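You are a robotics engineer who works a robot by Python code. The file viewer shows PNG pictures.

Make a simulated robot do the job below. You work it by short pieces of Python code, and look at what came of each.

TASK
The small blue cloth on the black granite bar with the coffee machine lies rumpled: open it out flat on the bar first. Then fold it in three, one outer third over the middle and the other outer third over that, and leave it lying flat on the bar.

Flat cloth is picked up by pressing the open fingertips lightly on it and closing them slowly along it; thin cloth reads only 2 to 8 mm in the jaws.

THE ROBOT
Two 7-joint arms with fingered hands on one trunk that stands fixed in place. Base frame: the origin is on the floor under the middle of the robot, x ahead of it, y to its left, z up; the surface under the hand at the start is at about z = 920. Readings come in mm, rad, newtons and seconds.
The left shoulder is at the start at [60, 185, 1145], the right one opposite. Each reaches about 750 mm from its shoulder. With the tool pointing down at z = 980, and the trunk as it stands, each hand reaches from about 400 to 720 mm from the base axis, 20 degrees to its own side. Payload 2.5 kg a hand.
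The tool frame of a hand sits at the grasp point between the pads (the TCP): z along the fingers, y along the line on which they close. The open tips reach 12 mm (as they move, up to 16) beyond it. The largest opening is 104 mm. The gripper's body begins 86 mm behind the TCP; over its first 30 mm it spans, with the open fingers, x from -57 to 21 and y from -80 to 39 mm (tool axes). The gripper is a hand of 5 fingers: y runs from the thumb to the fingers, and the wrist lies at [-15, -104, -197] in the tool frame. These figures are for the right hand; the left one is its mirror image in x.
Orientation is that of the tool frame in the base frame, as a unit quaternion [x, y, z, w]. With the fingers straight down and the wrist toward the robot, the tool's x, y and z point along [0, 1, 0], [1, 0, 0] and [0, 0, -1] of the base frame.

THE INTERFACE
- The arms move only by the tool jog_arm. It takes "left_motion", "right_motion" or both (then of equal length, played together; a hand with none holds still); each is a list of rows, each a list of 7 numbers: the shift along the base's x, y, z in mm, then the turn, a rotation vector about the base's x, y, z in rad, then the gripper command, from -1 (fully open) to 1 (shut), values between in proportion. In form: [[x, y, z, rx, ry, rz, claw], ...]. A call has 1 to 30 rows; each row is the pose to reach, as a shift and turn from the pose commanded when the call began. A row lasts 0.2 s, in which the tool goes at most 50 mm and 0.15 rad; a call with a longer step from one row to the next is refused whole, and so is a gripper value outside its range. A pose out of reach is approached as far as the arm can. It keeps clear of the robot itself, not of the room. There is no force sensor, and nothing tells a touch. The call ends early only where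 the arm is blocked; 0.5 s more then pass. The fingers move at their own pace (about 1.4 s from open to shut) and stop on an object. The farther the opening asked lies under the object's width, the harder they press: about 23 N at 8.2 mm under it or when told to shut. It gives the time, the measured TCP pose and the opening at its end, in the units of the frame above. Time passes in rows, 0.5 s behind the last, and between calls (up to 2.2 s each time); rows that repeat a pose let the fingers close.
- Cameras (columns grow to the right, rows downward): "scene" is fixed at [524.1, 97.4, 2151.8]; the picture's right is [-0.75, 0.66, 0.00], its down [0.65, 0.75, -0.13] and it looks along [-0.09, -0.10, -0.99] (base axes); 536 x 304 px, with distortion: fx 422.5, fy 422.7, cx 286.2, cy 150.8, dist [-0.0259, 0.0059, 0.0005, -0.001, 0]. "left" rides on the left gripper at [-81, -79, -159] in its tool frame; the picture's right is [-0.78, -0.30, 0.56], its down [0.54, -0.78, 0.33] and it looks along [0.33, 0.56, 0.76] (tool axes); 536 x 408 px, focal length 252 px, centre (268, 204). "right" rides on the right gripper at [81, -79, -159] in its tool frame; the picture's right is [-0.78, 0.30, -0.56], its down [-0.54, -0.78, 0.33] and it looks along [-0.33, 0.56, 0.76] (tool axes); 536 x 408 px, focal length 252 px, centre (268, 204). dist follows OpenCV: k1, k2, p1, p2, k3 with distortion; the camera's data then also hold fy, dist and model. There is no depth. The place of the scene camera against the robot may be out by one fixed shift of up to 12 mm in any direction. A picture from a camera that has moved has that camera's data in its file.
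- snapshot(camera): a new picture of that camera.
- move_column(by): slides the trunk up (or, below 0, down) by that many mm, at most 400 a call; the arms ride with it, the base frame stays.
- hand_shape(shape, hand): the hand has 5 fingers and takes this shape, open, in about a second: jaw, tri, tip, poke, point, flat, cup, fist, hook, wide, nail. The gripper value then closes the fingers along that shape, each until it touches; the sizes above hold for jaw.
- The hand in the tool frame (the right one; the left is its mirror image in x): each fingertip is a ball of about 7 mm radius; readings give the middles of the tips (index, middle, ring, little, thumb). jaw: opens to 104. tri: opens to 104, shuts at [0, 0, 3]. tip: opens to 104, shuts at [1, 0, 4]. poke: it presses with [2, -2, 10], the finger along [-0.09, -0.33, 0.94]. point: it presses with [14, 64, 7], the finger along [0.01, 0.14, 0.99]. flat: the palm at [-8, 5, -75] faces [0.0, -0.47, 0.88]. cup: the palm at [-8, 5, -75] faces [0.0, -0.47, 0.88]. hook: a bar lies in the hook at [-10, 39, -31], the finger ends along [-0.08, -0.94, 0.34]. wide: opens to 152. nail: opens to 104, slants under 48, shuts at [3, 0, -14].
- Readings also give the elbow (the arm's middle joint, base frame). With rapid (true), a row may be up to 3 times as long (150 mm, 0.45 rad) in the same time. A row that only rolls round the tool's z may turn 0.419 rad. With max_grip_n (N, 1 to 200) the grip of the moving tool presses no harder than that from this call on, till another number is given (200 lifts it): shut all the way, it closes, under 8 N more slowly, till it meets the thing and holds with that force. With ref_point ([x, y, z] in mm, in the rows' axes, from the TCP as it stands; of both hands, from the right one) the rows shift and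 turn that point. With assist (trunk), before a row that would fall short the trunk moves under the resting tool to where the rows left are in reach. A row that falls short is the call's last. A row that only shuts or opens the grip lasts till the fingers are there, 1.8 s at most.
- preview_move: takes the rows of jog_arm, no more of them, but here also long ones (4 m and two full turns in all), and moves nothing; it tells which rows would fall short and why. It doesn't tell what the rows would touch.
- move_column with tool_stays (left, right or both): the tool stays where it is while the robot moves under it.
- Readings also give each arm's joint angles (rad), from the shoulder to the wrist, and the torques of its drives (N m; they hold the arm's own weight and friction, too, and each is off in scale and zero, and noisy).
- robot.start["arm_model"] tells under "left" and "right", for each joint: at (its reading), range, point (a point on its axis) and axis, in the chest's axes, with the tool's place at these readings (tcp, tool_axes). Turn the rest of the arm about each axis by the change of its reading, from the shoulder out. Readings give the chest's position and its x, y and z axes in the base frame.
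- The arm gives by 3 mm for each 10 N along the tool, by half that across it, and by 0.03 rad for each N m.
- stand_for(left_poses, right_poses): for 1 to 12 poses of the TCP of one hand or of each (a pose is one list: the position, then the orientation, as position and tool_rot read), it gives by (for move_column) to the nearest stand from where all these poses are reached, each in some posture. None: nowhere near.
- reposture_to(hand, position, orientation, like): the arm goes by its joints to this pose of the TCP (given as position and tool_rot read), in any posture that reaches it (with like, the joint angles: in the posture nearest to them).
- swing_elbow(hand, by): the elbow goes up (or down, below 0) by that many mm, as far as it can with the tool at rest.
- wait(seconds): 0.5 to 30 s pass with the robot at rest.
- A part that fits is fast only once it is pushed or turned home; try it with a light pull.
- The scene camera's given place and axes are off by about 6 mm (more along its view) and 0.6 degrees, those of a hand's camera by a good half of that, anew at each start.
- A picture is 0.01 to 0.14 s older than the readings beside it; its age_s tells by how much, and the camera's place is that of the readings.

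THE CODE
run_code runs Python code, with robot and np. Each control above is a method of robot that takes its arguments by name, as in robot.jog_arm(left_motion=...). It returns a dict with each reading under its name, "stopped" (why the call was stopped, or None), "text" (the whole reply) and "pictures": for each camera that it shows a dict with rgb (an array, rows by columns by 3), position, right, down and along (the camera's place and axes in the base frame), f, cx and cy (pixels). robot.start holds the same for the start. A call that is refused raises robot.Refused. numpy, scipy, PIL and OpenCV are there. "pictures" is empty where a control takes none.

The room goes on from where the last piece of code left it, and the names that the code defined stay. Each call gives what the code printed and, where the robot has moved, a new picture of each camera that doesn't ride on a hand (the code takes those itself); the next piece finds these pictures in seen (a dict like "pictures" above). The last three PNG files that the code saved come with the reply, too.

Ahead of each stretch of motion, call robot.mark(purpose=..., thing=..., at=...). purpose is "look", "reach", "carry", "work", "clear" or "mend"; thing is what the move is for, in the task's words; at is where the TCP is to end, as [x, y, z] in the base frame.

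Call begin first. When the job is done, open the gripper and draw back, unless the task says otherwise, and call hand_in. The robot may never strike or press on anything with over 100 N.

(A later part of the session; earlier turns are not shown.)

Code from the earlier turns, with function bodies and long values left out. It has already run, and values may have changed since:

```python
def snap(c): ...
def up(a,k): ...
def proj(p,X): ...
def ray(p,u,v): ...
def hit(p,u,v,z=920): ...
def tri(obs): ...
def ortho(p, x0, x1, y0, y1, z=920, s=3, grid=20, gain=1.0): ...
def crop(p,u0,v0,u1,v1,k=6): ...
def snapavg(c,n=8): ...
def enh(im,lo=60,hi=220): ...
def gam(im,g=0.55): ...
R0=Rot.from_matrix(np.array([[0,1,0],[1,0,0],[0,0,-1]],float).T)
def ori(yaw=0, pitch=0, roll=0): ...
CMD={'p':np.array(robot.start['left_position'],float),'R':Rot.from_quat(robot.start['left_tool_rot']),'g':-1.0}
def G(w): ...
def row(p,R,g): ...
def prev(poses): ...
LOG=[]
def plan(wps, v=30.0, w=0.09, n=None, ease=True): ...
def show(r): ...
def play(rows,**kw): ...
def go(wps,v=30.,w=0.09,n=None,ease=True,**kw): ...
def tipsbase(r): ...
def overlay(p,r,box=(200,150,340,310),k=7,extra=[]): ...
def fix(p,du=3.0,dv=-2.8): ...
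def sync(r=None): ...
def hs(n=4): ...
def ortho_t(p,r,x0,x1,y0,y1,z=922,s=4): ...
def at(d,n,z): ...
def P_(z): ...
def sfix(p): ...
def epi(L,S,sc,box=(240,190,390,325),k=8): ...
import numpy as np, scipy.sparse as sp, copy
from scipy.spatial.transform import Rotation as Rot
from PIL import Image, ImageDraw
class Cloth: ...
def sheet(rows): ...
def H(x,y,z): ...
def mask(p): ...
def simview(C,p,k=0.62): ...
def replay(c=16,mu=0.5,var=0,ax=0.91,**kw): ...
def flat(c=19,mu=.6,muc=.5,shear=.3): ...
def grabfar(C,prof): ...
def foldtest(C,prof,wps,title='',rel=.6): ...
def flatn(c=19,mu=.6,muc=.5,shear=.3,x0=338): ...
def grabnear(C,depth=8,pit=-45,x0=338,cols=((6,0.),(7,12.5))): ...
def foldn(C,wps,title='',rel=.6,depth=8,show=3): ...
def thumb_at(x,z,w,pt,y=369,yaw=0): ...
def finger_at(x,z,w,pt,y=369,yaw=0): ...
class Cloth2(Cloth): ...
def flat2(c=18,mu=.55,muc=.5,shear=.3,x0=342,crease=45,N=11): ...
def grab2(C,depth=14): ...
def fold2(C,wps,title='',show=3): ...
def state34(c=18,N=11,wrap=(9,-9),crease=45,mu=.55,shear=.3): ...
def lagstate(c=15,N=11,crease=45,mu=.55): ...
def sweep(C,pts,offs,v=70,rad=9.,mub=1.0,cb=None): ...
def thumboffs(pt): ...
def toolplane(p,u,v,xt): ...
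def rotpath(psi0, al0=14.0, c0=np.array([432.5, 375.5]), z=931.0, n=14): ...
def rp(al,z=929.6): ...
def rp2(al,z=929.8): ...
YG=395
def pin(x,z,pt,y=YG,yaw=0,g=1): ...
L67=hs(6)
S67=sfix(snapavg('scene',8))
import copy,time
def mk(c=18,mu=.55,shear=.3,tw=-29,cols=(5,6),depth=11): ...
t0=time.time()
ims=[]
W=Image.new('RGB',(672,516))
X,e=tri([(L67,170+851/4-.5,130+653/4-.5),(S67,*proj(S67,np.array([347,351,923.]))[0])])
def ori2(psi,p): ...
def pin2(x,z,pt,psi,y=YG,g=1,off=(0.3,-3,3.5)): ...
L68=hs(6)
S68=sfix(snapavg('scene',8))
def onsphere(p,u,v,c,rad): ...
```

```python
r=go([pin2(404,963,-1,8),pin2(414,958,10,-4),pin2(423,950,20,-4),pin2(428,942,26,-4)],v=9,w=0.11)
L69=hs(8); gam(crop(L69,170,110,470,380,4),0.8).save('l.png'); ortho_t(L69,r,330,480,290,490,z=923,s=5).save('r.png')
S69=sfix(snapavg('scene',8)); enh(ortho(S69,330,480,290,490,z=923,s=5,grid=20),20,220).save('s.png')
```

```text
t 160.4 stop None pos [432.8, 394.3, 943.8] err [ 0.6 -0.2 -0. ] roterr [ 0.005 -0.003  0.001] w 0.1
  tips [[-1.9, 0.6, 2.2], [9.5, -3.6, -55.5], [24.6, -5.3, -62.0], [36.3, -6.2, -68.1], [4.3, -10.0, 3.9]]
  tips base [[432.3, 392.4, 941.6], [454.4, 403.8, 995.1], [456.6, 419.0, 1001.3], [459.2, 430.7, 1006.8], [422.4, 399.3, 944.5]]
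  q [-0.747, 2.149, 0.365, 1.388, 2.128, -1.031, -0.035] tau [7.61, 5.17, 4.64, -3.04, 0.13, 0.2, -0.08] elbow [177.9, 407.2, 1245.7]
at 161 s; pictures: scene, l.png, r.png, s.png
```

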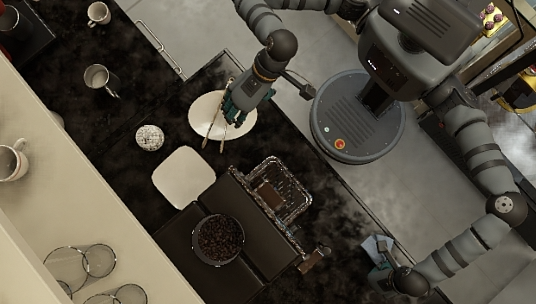

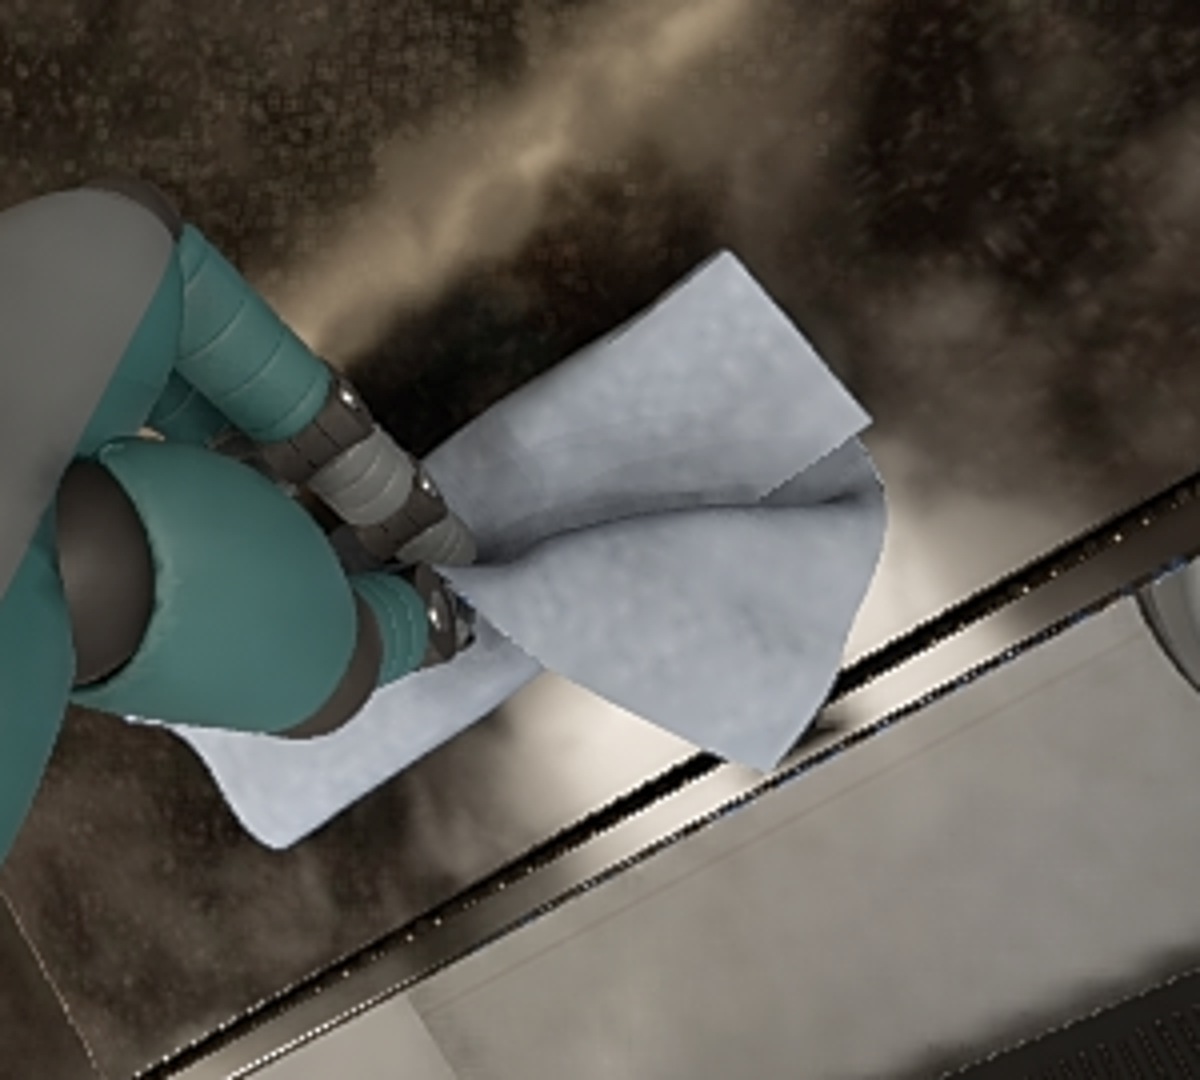

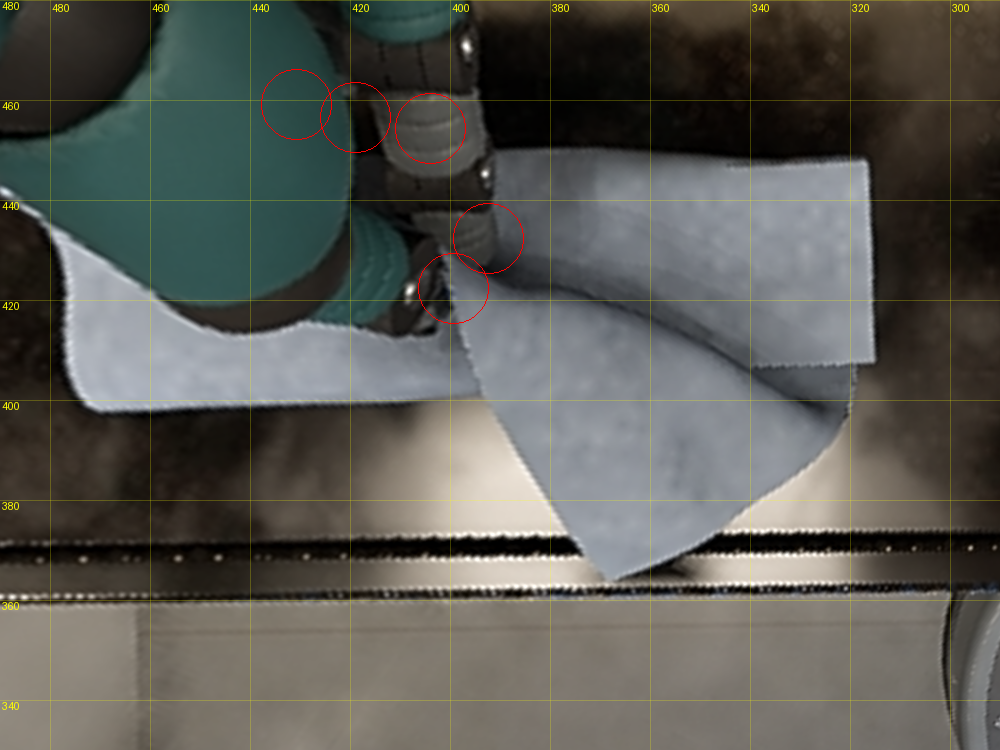

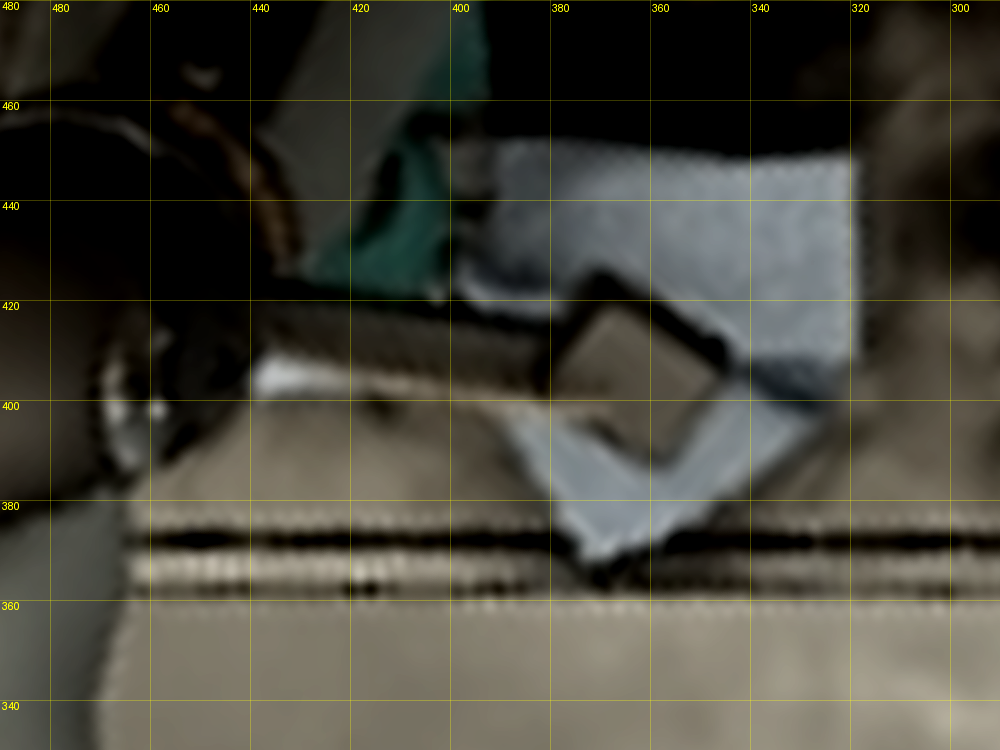

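```python
for yaw,pt in [(-55,-35),(-45,-40),(-30,-40),(-65,-30),(-20,-45)]:
    a=thumb_at(425,943,40,0,y=397); b=thumb_at(385,950,40,pt,y=410,yaw=yaw); c=thumb_at(390,928,30,pt,y=375,yaw=yaw)
    print(yaw,pt); prev([a[:2],b[:2],c[:2],((410,355,965),ori(yaw/2,-5)),((432,340,943),ori(-5,25))])
```

```text
-55 -35
every row is in reach
left fingertips at the last pose, as now bent (base frame): [[431.0, 339.0, 941.0], [453.0, 348.0, 995.0], [455.0, 364.0, 1003.0], [458.0, 374.0, 1008.0], [421.0, 345.0, 945.0]]
-45 -40
every row is in reach
left fingertips at the last pose, as now bent (base frame): [[431.0, 339.0, 941.0], [453.0, 348.0, 995.0], [455.0, 364.0, 1003.0], [458.0, 374.0, 1008.0], [421.0, 345.0, 945.0]]
-30 -40
every row is in reach
left fingertips at the last pose, as now bent (base frame): [[431.0, 339.0, 941.0], [453.0, 348.0, 995.0], [455.0, 364.0, 1003.0], [458.0, 374.0, 1008.0], [421.0, 345.0, 945.0]]
-65 -30
every row is in reach
left fingertips at the last pose, as now bent (base frame): [[431.0, 339.0, 941.0], [453.0, 348.0, 995.0], [455.0, 364.0, 1003.0], [458.0, 374.0, 1008.0], [421.0, 345.0, 945.0]]
-20 -45
every row is in reach
left fingertips at the last pose, as now bent (base frame): [[431.0, 339.0, 941.0], [453.0, 348.0, 995.0], [455.0, 364.0, 1003.0], [458.0, 374.0, 1008.0], [421.0, 345.0, 945.0]]
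at 161 s; pictures: scene
```

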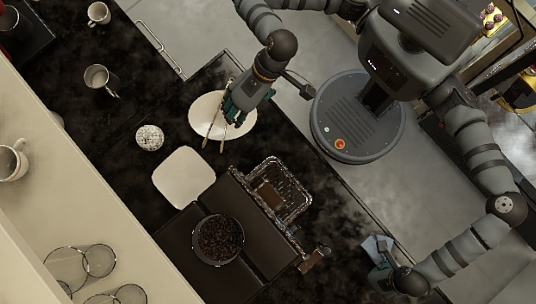

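```python
robot.mark(purpose='mend',thing="blue cloth: the second flap's right corner, left turned back",at=[400,380,945])
wps=[thumb_at(423,946,14,19,y=397,yaw=-4),thumb_at(423,947,28,10,y=397,yaw=-5),thumb_at(421,951,38,1,y=400,yaw=-8),thumb_at(405,960,40,-15,y=411,yaw=-22),thumb_at(377,948,40,-35,y=414,yaw=-45)]
r=go(wps,v=14,w=0.115)
L70=hs(8); gam(crop(L70,170,150,440,400,4),0.8).save('l.png'); ortho_t(L70,r,330,480,290,490,z=923,s=5).save('r.png')
S70=sfix(snapavg('scene',8)); enh(ortho(S70,330,480,290,490,z=923,s=5,grid=20),20,220).save('s.png'); print(L70['position'])
```

```text
t 164.0 stop None pos [392.4, 398.5, 968.5] err [ 0.3 -0.4  2.1] roterr [-0.002 -0.008  0.   ] w 40.1
  tips [[0.2, 26.6, 4.1], [9.2, -3.6, -47.7], [24.9, -6.3, -54.7], [36.1, -7.0, -62.2], [-0.2, -28.0, 2.9]]
  tips base [[409.5, 381.6, 980.6], [377.2, 426.5, 1005.3], [383.9, 442.0, 1009.5], [388.3, 453.4, 1015.3], [377.4, 413.4, 949.9]]
  q [-0.103, 0.925, 0.705, 1.436, 2.002, -1.473, -1.164] tau [4.32, 9.25, 3.79, 2.26, 1.09, 0.41, -0.06] elbow [59.5, 408.1, 992.4]
[ 226.   452.6 1051.3]
at 164 s; pictures: scene, l.png, r.png, s.png
```

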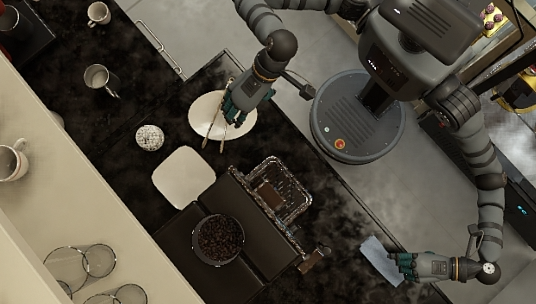

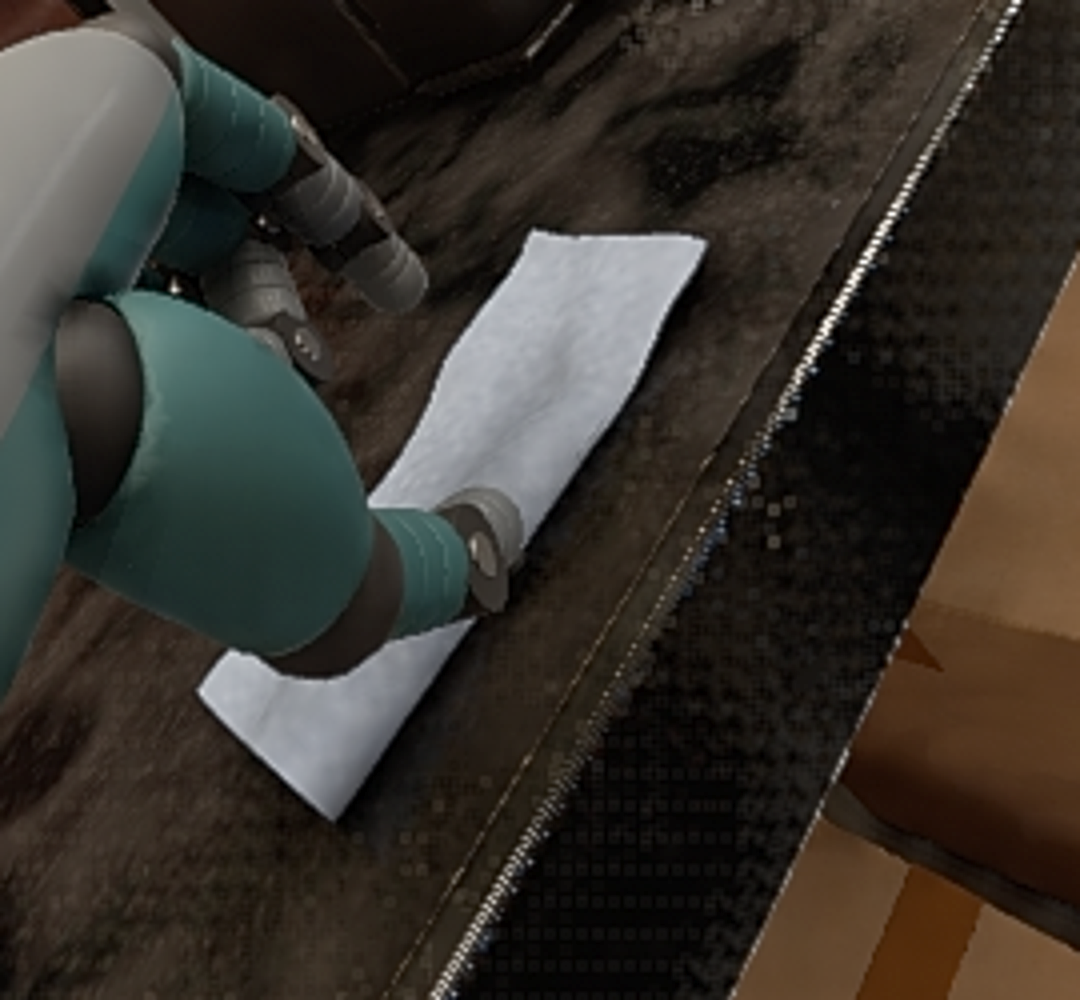

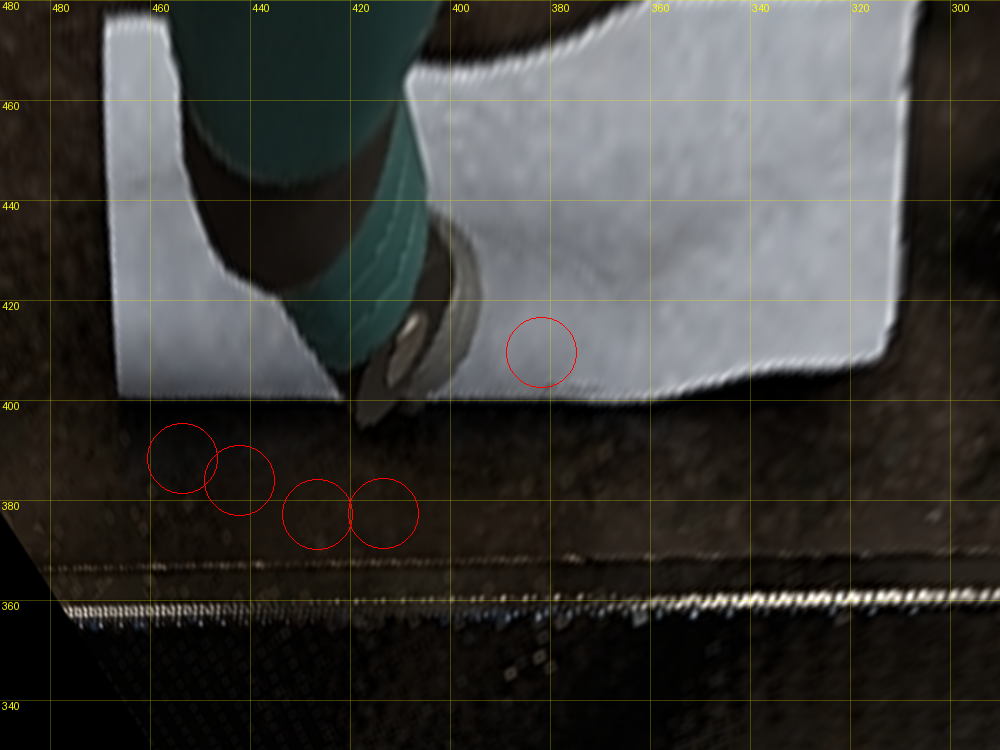

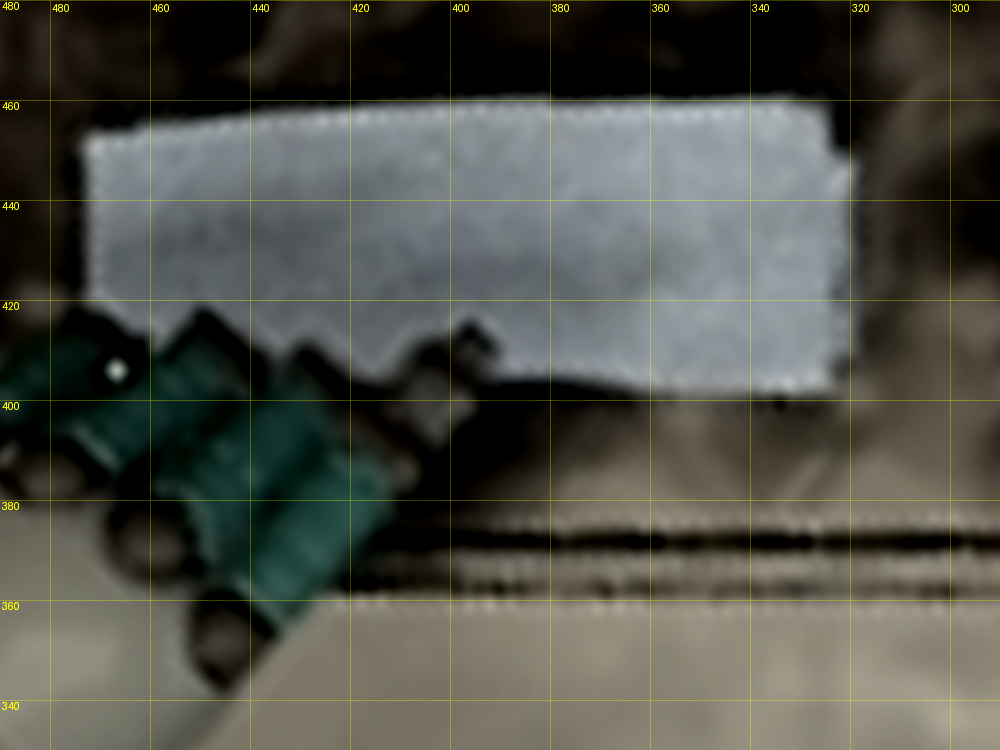

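```python
L70=hs(12); S70=sfix(snapavg('scene',12))
for nm,(a,b),(x,y) in [('flap R corner',(533,232),(458.5,326)),('fold R',(708,240),(402.5,324)),('flap L corner',(198,690),(452.5,471.5))]:
    print(nm,tri([(L70,170+a/4-.5,150+b/4-.5),(S70,*proj(S70,np.array([x,y,923.]))[0])]))
# height of the flap's free edge along its length (silhouette in the hand view against the scene's x)
for (a,b) in [(515,268),(490,302),(465,335),(447,358),(435,395),(422,425),(398,462),(372,497),(228,650)]:
    d=ray(L70,170+a/4-.5,150+b/4-.5); o=L70['position']+[3,0,0]
    X=o+d*(458-o[0])/d[0]; xs=np.interp(X[1],[320,390,430,470],[459.5,459.5,457,453]); X=o+d*(xs-o[0])/d[0]; print(np.round(X,1))
enh(crop(L70,205,195,360,365,6),40,220).save('l.png')
```

```text
flap R corner (array([459.04690416, 322.59775493, 937.85723092]), [array([-0.5,  0.3]), array([-0.1, -0.3])])
fold R (array([401.76793404, 321.1713018 , 928.98559546]), [array([-2. ,  1.2]), array([-0.1, -0.8])])
flap L corner (array([453.27124263, 467.5515983 , 934.92353901]), [array([-0.3,  0.2]), array([-0.1, -0.1])])
[459.5 334.9 936.3]
[459.5 347.6 935.9]
[459.5 359.6 935.6]
[459.5 367.8 935.6]
[459.5 377.3 931.7]
[459.5 385.6 929.3]
[459.  397.1 928.5]
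[458.4 408.3 928.6]
[454.3 456.9 936.1]
at 164 s; pictures: l.png
```

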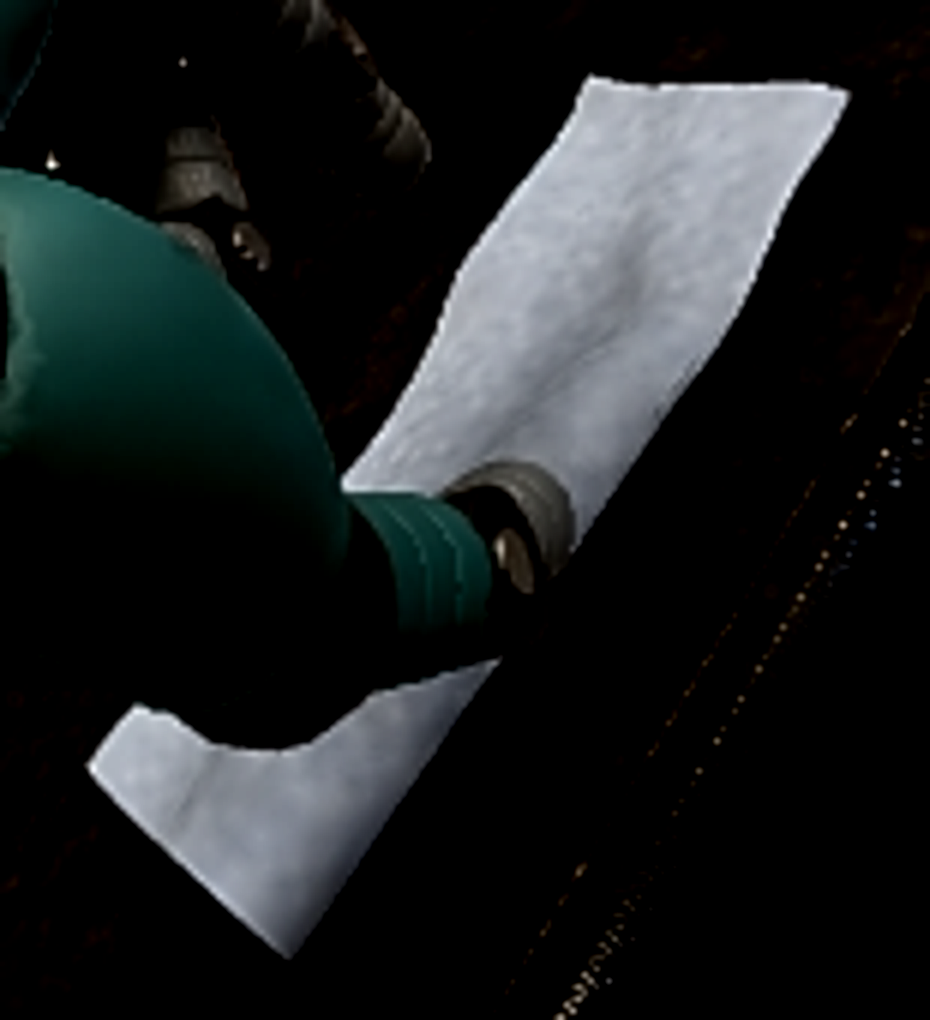

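```python
robot.mark(purpose='work',thing="blue cloth: pat the folded strip flat",at=[360,415,865])
r=robot.hand_shape(shape='flat',hand='left'); LOG.append(r); show(r); CMD['g']=-1.0
L71=hs(4); up(L71['rgb'],2).save('l.png')
T=np.array(r['left_fingertips']); n=np.array([0,-.47,.88]); n/=np.linalg.norm(n); f=np.array([0,n[2],-n[1]])
print('tips: across, along, toward the bar (from the palm point)'); print(np.round(np.c_[T[:,0],(T-[8,5,-75])@f,(T-[8,5,-75])@n],1))
```

```text
t 164.9 stop None pos [392.6, 398.4, 968.5] err [ 0.5 -0.5  2.1] roterr [-0.001 -0.003 -0.001] w 95.8
  tips [[-11.1, 92.3, -19.2], [11.3, 99.3, -12.7], [31.3, 88.8, -16.6], [54.4, 66.2, -26.8], [-45.9, 53.4, -45.2]]
  tips base [[430.1, 344.9, 1037.4], [452.7, 354.0, 1036.1], [459.2, 375.8, 1033.3], [458.4, 409.4, 1028.6], [372.5, 353.5, 1036.1]]
  q [-0.103, 0.927, 0.703, 1.436, 2.0, -1.471, -1.161] tau [4.05, 9.41, 4.25, 2.32, 1.17, 0.58, -0.07] elbow [58.7, 408.4, 993.8]
tips: across, along, toward the bar (from the palm point)
[[-11.1 103.3   8.1]
 [ 11.3 112.5  10.5]
 [ 31.3 101.4  12. ]
 [ 54.4  76.7  13.7]
 [-45.9  56.7   3.5]]
at 165 s; pictures: scene, l.png
```

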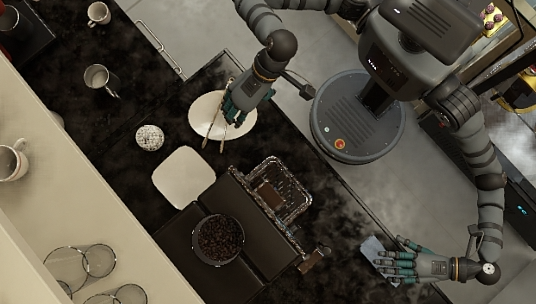

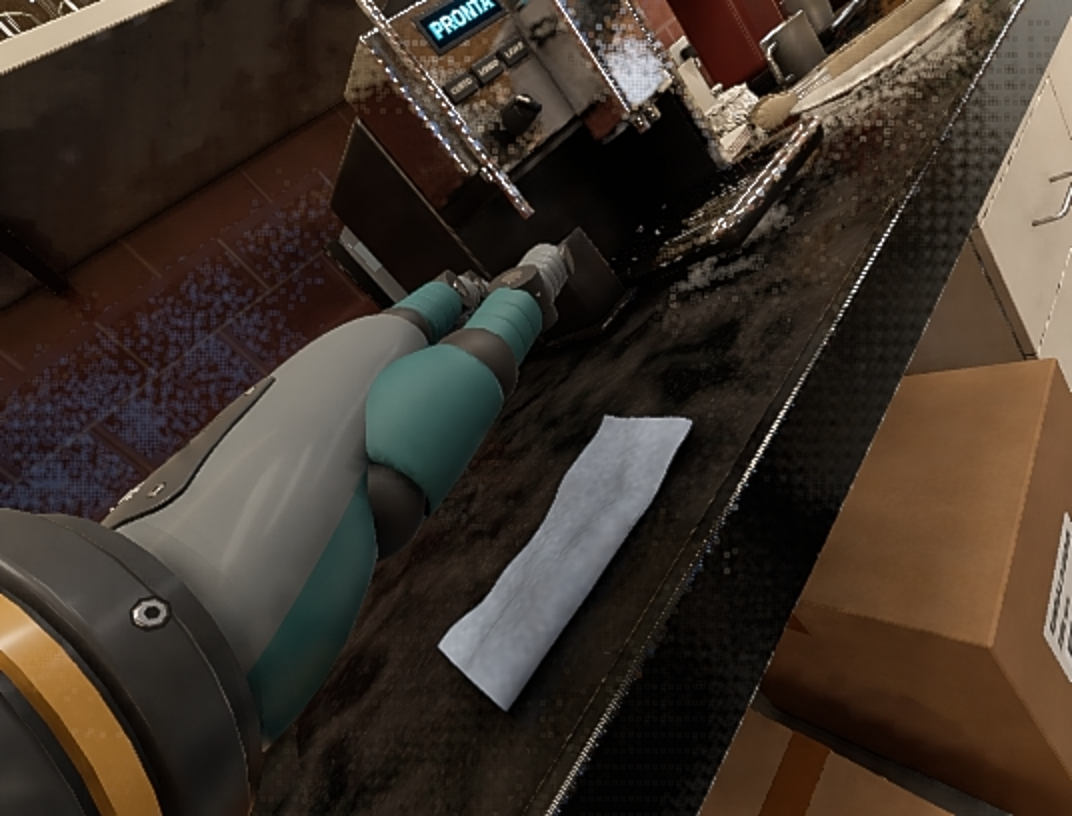

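```python
L71=hs(16); S71=sfix(snapavg('scene',8))
enh(crop(L71,205,195,360,365,7),40,220).save('l.png')
enh(ortho(S71,370,480,290,490,z=923,s=5,grid=10),20,220).save('s.png')
for yaw,pt in [(0,-31),(-20,-31),(-80,-30)]:
    R=ori(yaw,pt); print(yaw,pt); prev([((400,400,960),R),(np.array([402,395,934])-R.apply([11.3,99.3,-12.7]),R)])
```

```text
0 -31
every row is in reach
left fingertips at the last pose, as now bent (base frame): [[392.0, 373.0, 938.0], [402.0, 395.0, 936.0], [391.0, 416.0, 933.0], [365.0, 439.0, 931.0], [346.0, 338.0, 940.0]]
-20 -31
every row is in reach
left fingertips at the last pose, as now bent (base frame): [[385.0, 378.0, 938.0], [402.0, 395.0, 936.0], [399.0, 419.0, 933.0], [382.0, 449.0, 931.0], [330.0, 361.0, 940.0]]
-80 -30
left hand would fall short: row 2 (row 2: joint 5, 6 at its end (1 is at the shoulder); short by 96.0 mm and 0.0 rad; no clear posture reaches the last pose from here; it does with the tool turned by [0.419, -0.244, 0.192] rad about the base axes; with assist the robot looks for a place from which the rows are in reach)
left fingertips at the last pose, as now bent (base frame): [[378.0, 402.0, 938.0], [402.0, 395.0, 936.0], [420.0, 410.0, 933.0], [439.0, 439.0, 932.0], [336.0, 441.0, 941.0]]
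at 165 s; pictures: scene, l.png, s.png
```

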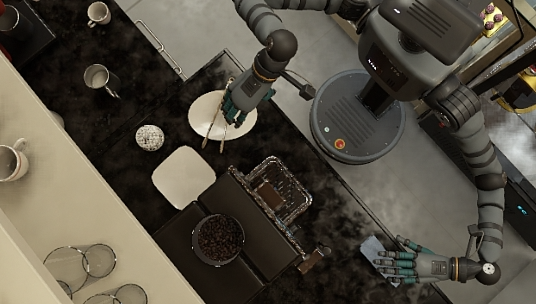

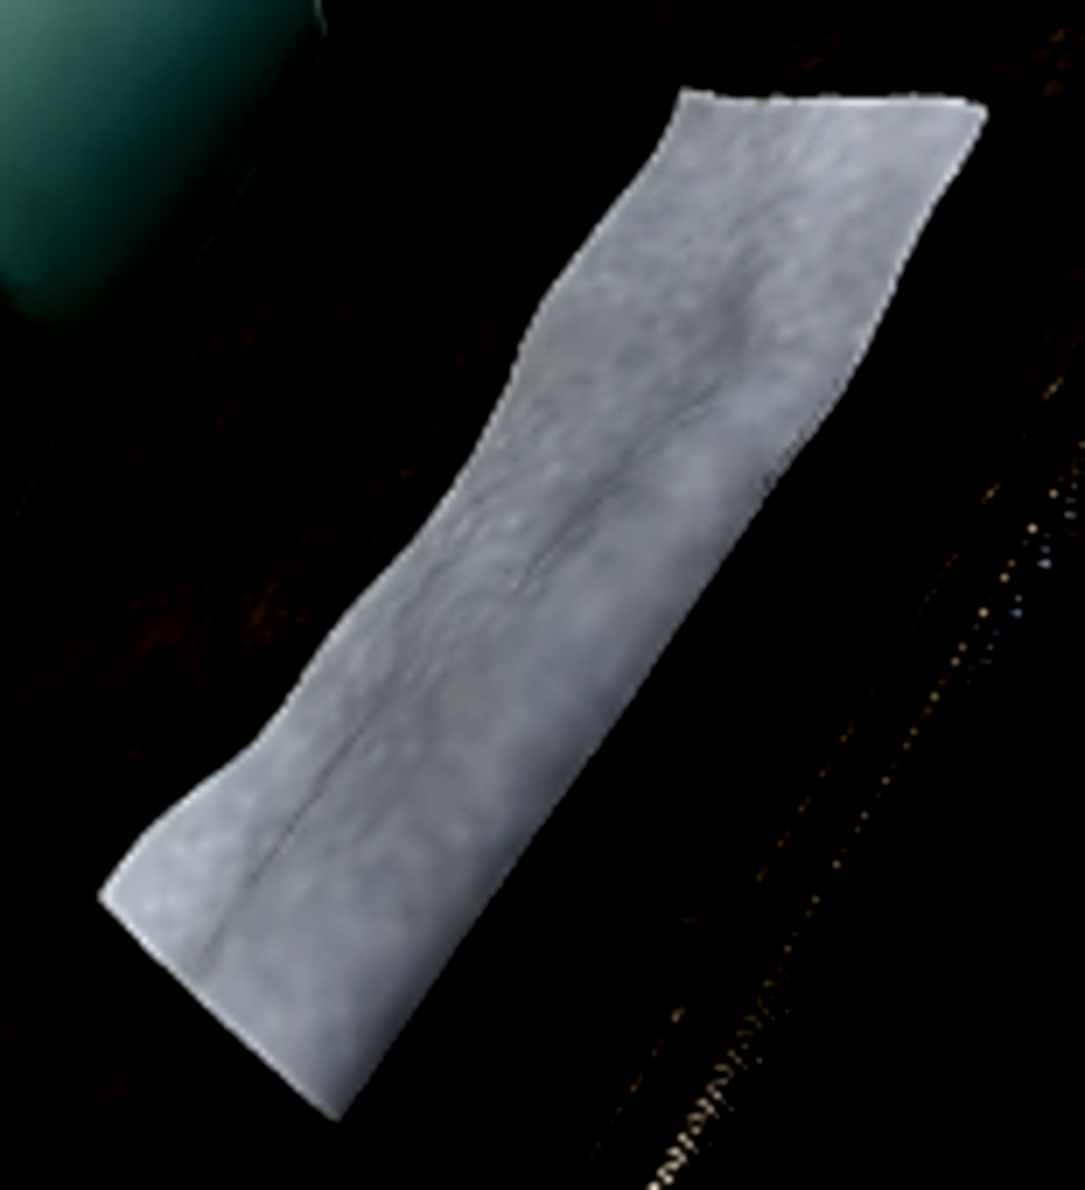

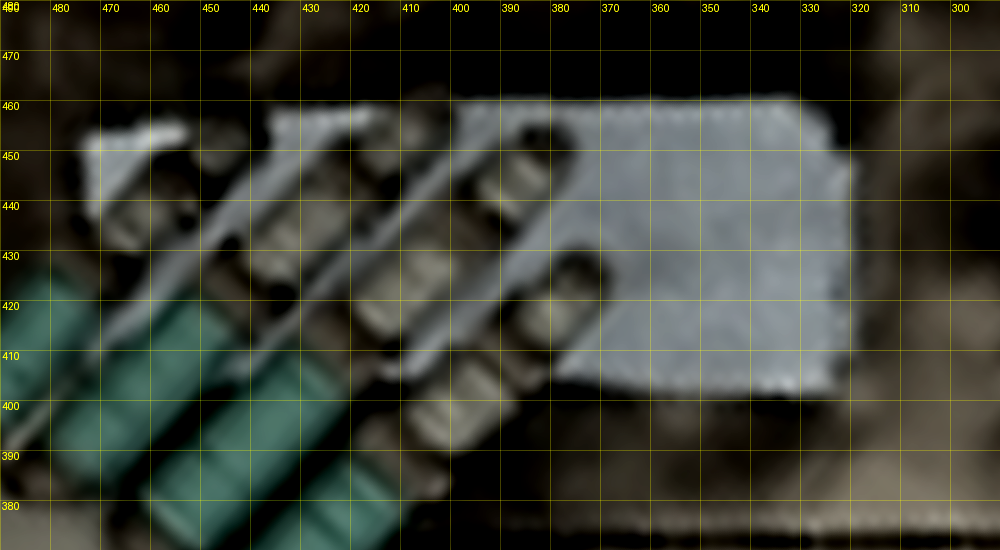

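```python
TF=np.array([[-11.1,92.3,-19.2],[11.3,99.3,-12.7],[31.3,88.8,-16.6],[54.4,66.2,-26.8],[-45.9,53.4,-45.2]])
def ori3(yaw,pt,roll): return Rot.from_euler('z',yaw,degrees=True)*Rot.from_euler('x',roll,degrees=True)*Rot.from_euler('y',pt,degrees=True)*R0
def flat_at(x,y,z,yaw=-5,pt=-31,roll=6.5):
    R=ori3(yaw,pt,roll); return (np.array([x,y,z])-R.apply(TF[1]),R,-1.0)
p,R,_=flat_at(411,432,932)
print(np.round(R.apply(TF)+p,1)); print('palm',np.round(R.apply([8,5,-75])+p),'wrist',np.round(R.apply([15,-104,-197])+p),'cam',np.round(R.apply([-81,-79,-159])+p))
rows,_=plan([flat_at(440,400,1000,yaw=-25,pt=-33,roll=3),flat_at(424,430,964),flat_at(421,432,952)],v=20,w=0.11)
print(len(rows)); print(robot.preview_move(left_motion=rows+[row(*flat_at(411,432,928))])['text'])
```

```text
[[399.7 410.4 931.4]
 [411.  432.  932. ]
 [401.8 453.  932.2]
 [379.3 478.3 931.9]
 [350.1 379.8 929.7]]
palm [298. 438. 936.] wrist [143. 453. 985.] cam [175. 357. 955.]
9
every row is in reach
left fingertips at the last pose, as now bent (base frame): [[399.0, 411.0, 929.0], [411.0, 432.0, 930.0], [402.0, 454.0, 929.0], [378.0, 479.0, 930.0], [350.0, 380.0, 928.0]]
at 165 s; pictures: scene
```

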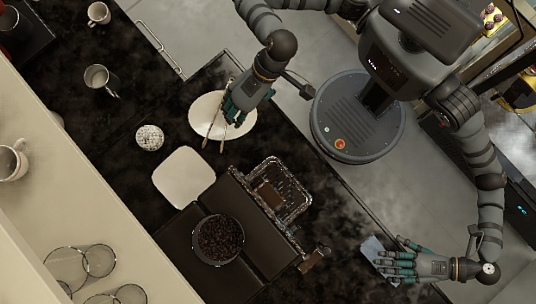

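```python
rows,_=plan([flat_at(440,400,1000,yaw=-25,pt=-33,roll=3),flat_at(425,428,966),flat_at(421.5,432,953)],v=20,w=0.11,ease=False)
rows+=[row(*flat_at(x,432,z)) for x,z in [(420,946),(416.5,940),(413,934),(411.5,929.5),(411.5,928.5)]]
r=play(rows,max_grip_n=200)
L72=hs(4); up(L72['rgb'],2).save('l.png')
```

```text
t 168.0 stop None pos [332.6, 436.0, 867.0] err [-0.3  1.3  1.4] roterr [-0.002 -0.006 -0.003] w 95.8
  tips [[-12.0, 95.9, -24.5], [10.0, 106.5, -18.7], [32.9, 98.3, -23.9], [54.5, 74.8, -36.2], [-40.7, 56.2, -46.6]]
  tips base [[399.7, 410.1, 936.1], [413.6, 430.7, 939.1], [406.0, 454.2, 941.8], [381.6, 478.2, 942.5], [351.9, 385.9, 931.1]]
  q [-0.536, 0.368, 0.955, 1.974, 1.468, -0.922, -0.958] tau [0.62, 4.96, 3.36, 3.53, 0.8, 0.82, 0.01] elbow [-58.1, 297.5, 925.6]
at 168 s; pictures: scene, l.png
```

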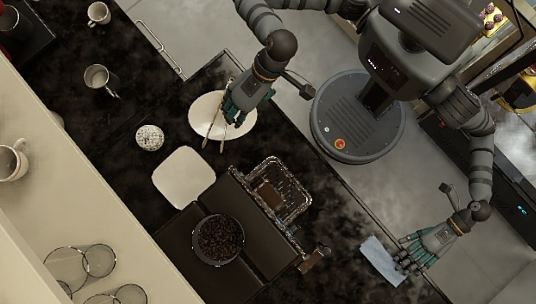

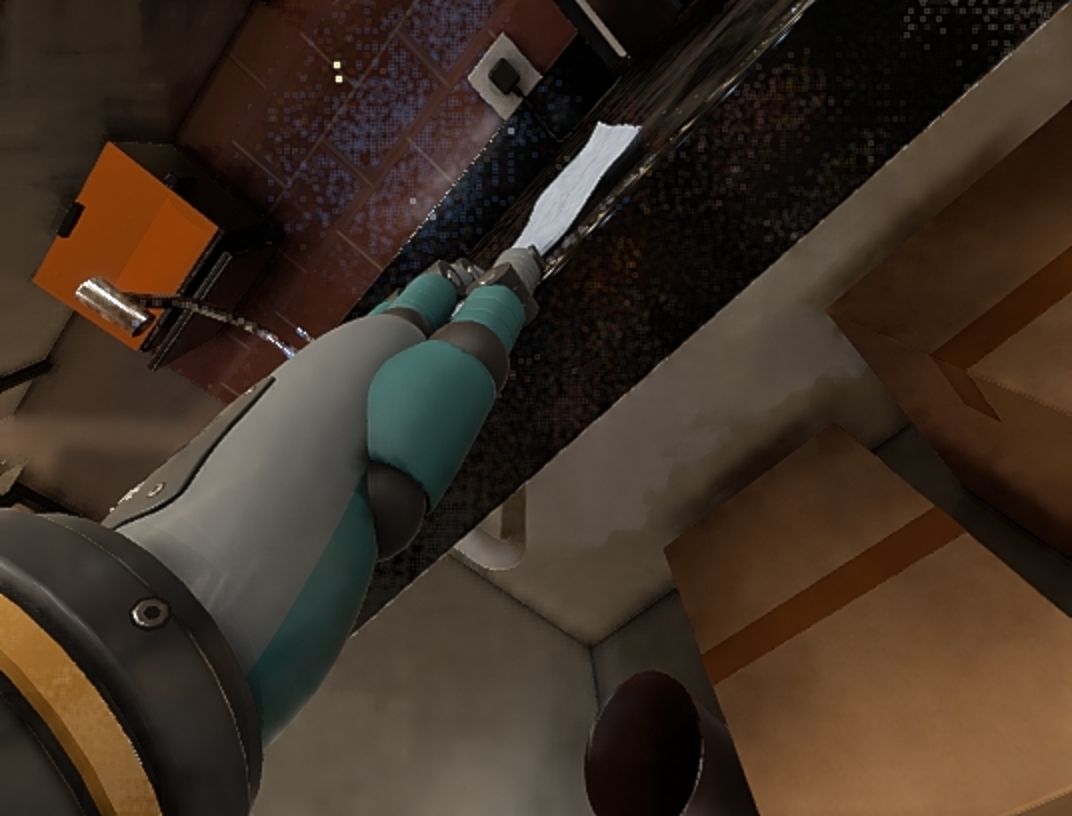

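```python
r=LOG[-1]; Rm=Rot.from_quat(r['left_tool_rot']); P=np.array(r['left_position'])
TF=np.array(r['left_fingertips'])
def palmc(X): X=np.atleast_2d(X)-[0,5,-75]; return np.c_[X[:,0],X@f,X@n]
print(np.round(palmc(TF),1))
for nm,(u,v) in [('thumb tip low',(543,268)),('ip',(535,312)),('pp',(515,355)),('mc end',(500,410)),('mc',(470,465)),('mc base',(432,510)),('cmc',(405,545))]:
    print(nm,[np.round(palmc(toolplane(L72,u/2-.5,v/2-.5,xt))[0],1).tolist() for xt in (-42,-34,-26)])
overlay(L72,r,box=(170,50,340,300),k=4).save('l.png')
S72=sfix(snapavg('scene',8)); enh(ortho(S72,290,480,290,500,z=930,s=4,grid=20),20,220).save('s.png')
```

```text
[[-12.  104.    1.7]
 [ 10.  116.1   1.8]
 [ 32.9 106.4   1.1]
 [ 54.5  79.8   1.3]
 [-40.7  58.5   0.9]]
thumb tip low [[-42.0, 93.1, 13.5], [-34.0, 133.7, 23.1], [-26.0, 174.2, 32.7]]
ip [[-42.0, 38.7, 9.8], [-34.0, 68.4, 18.6], [-26.0, 98.1, 27.5]]
pp [[-42.0, -1.3, 3.3], [-34.0, 20.5, 10.8], [-26.0, 42.2, 18.4]]
mc end [[-42.0, -28.6, 0.9], [-34.0, -12.3, 8.0], [-26.0, 4.0, 15.1]]
mc [[-42.0, -49.8, -3.7], [-34.0, -37.7, 2.5], [-26.0, -25.6, 8.7]]
mc base [[-42.0, -63.3, -8.3], [-34.0, -53.9, -3.0], [-26.0, -44.5, 2.2]]
cmc [[-42.0, -70.8, -10.6], [-34.0, -62.9, -5.8], [-26.0, -55.0, -1.0]]
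at 168 s; pictures: l.png, s.png
```

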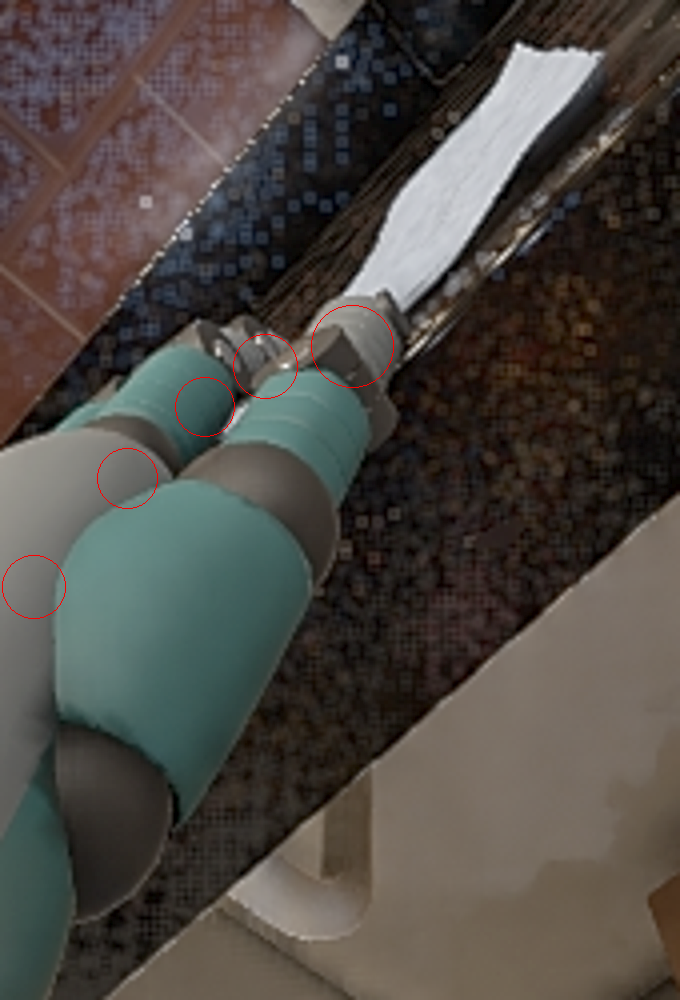

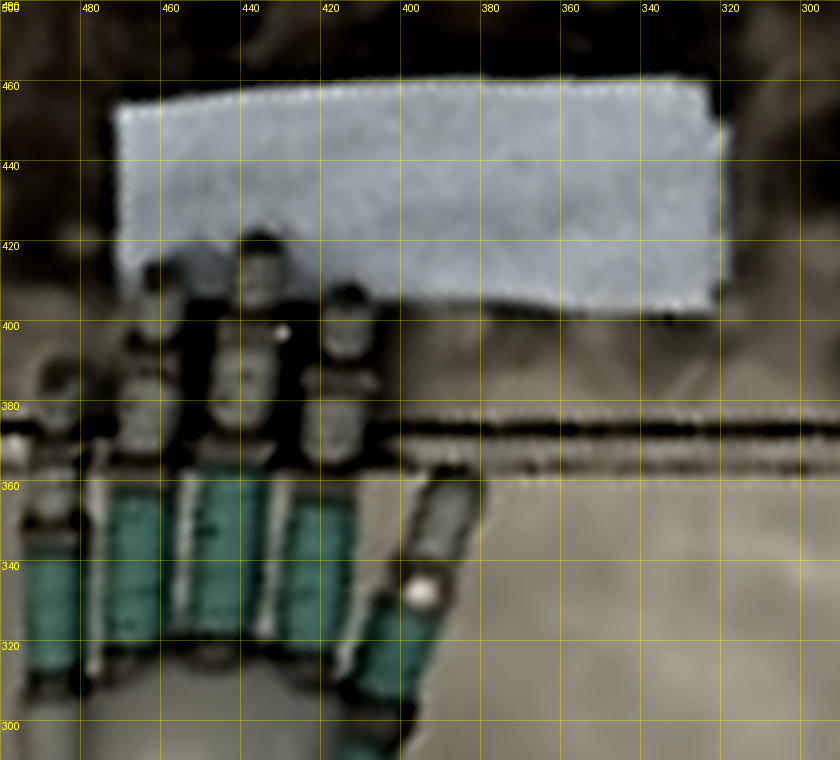

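```python
def flat_at(x,y,z,yaw=0,pt=-28.5,roll=0):
    R=ori3(yaw,pt,roll); return (np.array([x,y,z])-R.apply(TF[1]),R,-1.0)
p,R,_=flat_at(454,432,932); print(np.round(R.apply(TF)+p,1))
wps=[flat_at(418,431,949,yaw=-4,pt=-30,roll=4.5),flat_at(438,431,955,yaw=-2,pt=-29,roll=2),flat_at(458,432,954),flat_at(462,432,947),flat_at(460,432,941),flat_at(457,432,936),flat_at(454.5,432,932),flat_at(454,432,929.8),flat_at(454,432,929.8)]
r=play([row(*w) for w in wps])
L73=hs(3); overlay(L73,r,box=(170,50,340,300),k=4).save('l.png')
S73=sfix(snapavg('scene',8)); enh(ortho(S73,330,480,290,500,z=926,s=4,grid=20),20,220).save('s.png')
```

```text
[[441.9 410.  932. ]
 [454.  432.  932. ]
 [444.3 454.9 932.7]
 [417.8 476.5 932.3]
 [396.5 381.3 932.5]]
t 169.9 stop None pos [370.3, 423.0, 864.3] err [1.  1.  1.8] roterr [-0.004 -0.001 -0.001] w 95.8
  tips [[-12.0, 95.9, -24.5], [10.0, 106.5, -18.7], [32.9, 98.3, -23.9], [54.5, 74.8, -36.2], [-40.7, 56.2, -46.6]]
  tips base [[442.8, 411.2, 931.7], [454.9, 433.2, 931.6], [445.2, 456.1, 932.2], [418.7, 477.7, 931.7], [397.3, 382.6, 932.3]]
  q [-0.456, 0.431, 0.822, 1.986, 1.236, -0.871, -0.611] tau [1.71, 5.4, 3.08, 3.58, 0.42, 0.98, -0.02] elbow [-33.2, 311.8, 924.6]
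at 170 s; pictures: scene, l.png, s.png
```

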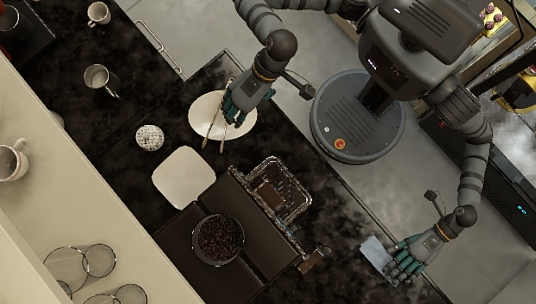

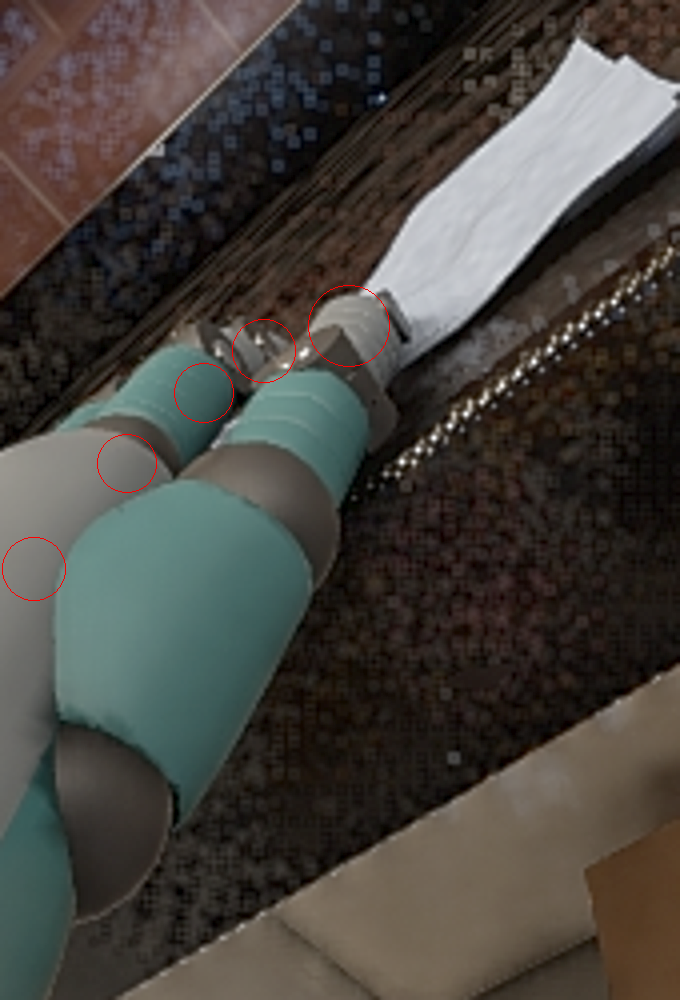

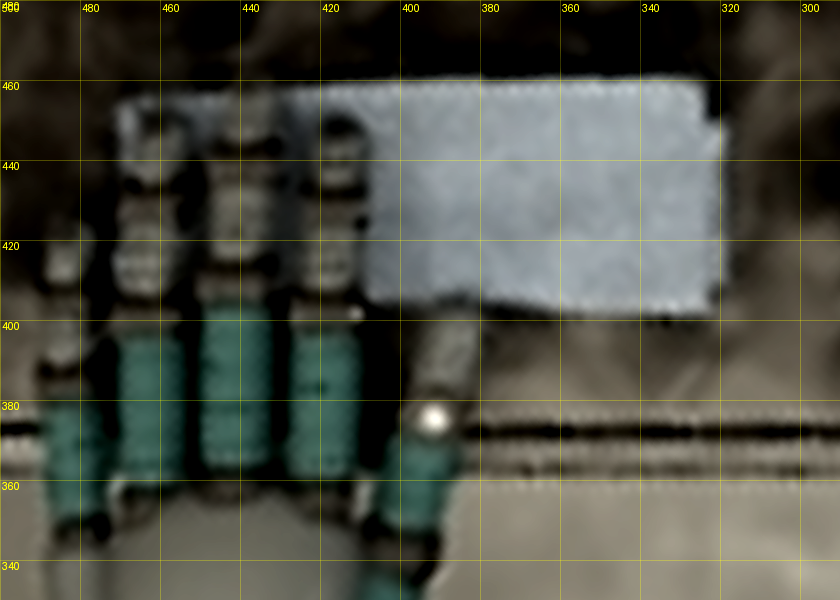

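```python
L73=hs(12)
box=(235,40,375,175);k=8
im=gam(crop(L73,*box,k),0.7); d=ImageDraw.Draw(im)
def poly(X,col):
    uv=(proj(L73,np.array(X,float))+.5-box[:2])*k; d.line([tuple(q) for q in uv],fill=col)
poly([(361,y,922) for y in range(280,400,10)],(255,0,0))
for z,col in ((920,(0,255,0)),(930,(255,255,0))):
    poly([(403,400,z),(402,321,z),(450,320,z),(459,323,z),(459,400,z)],col)
im.save('l.png'); print(L73['position'])
```

```text
[223.7 342.4 963.8]
at 170 s; pictures: l.png
```

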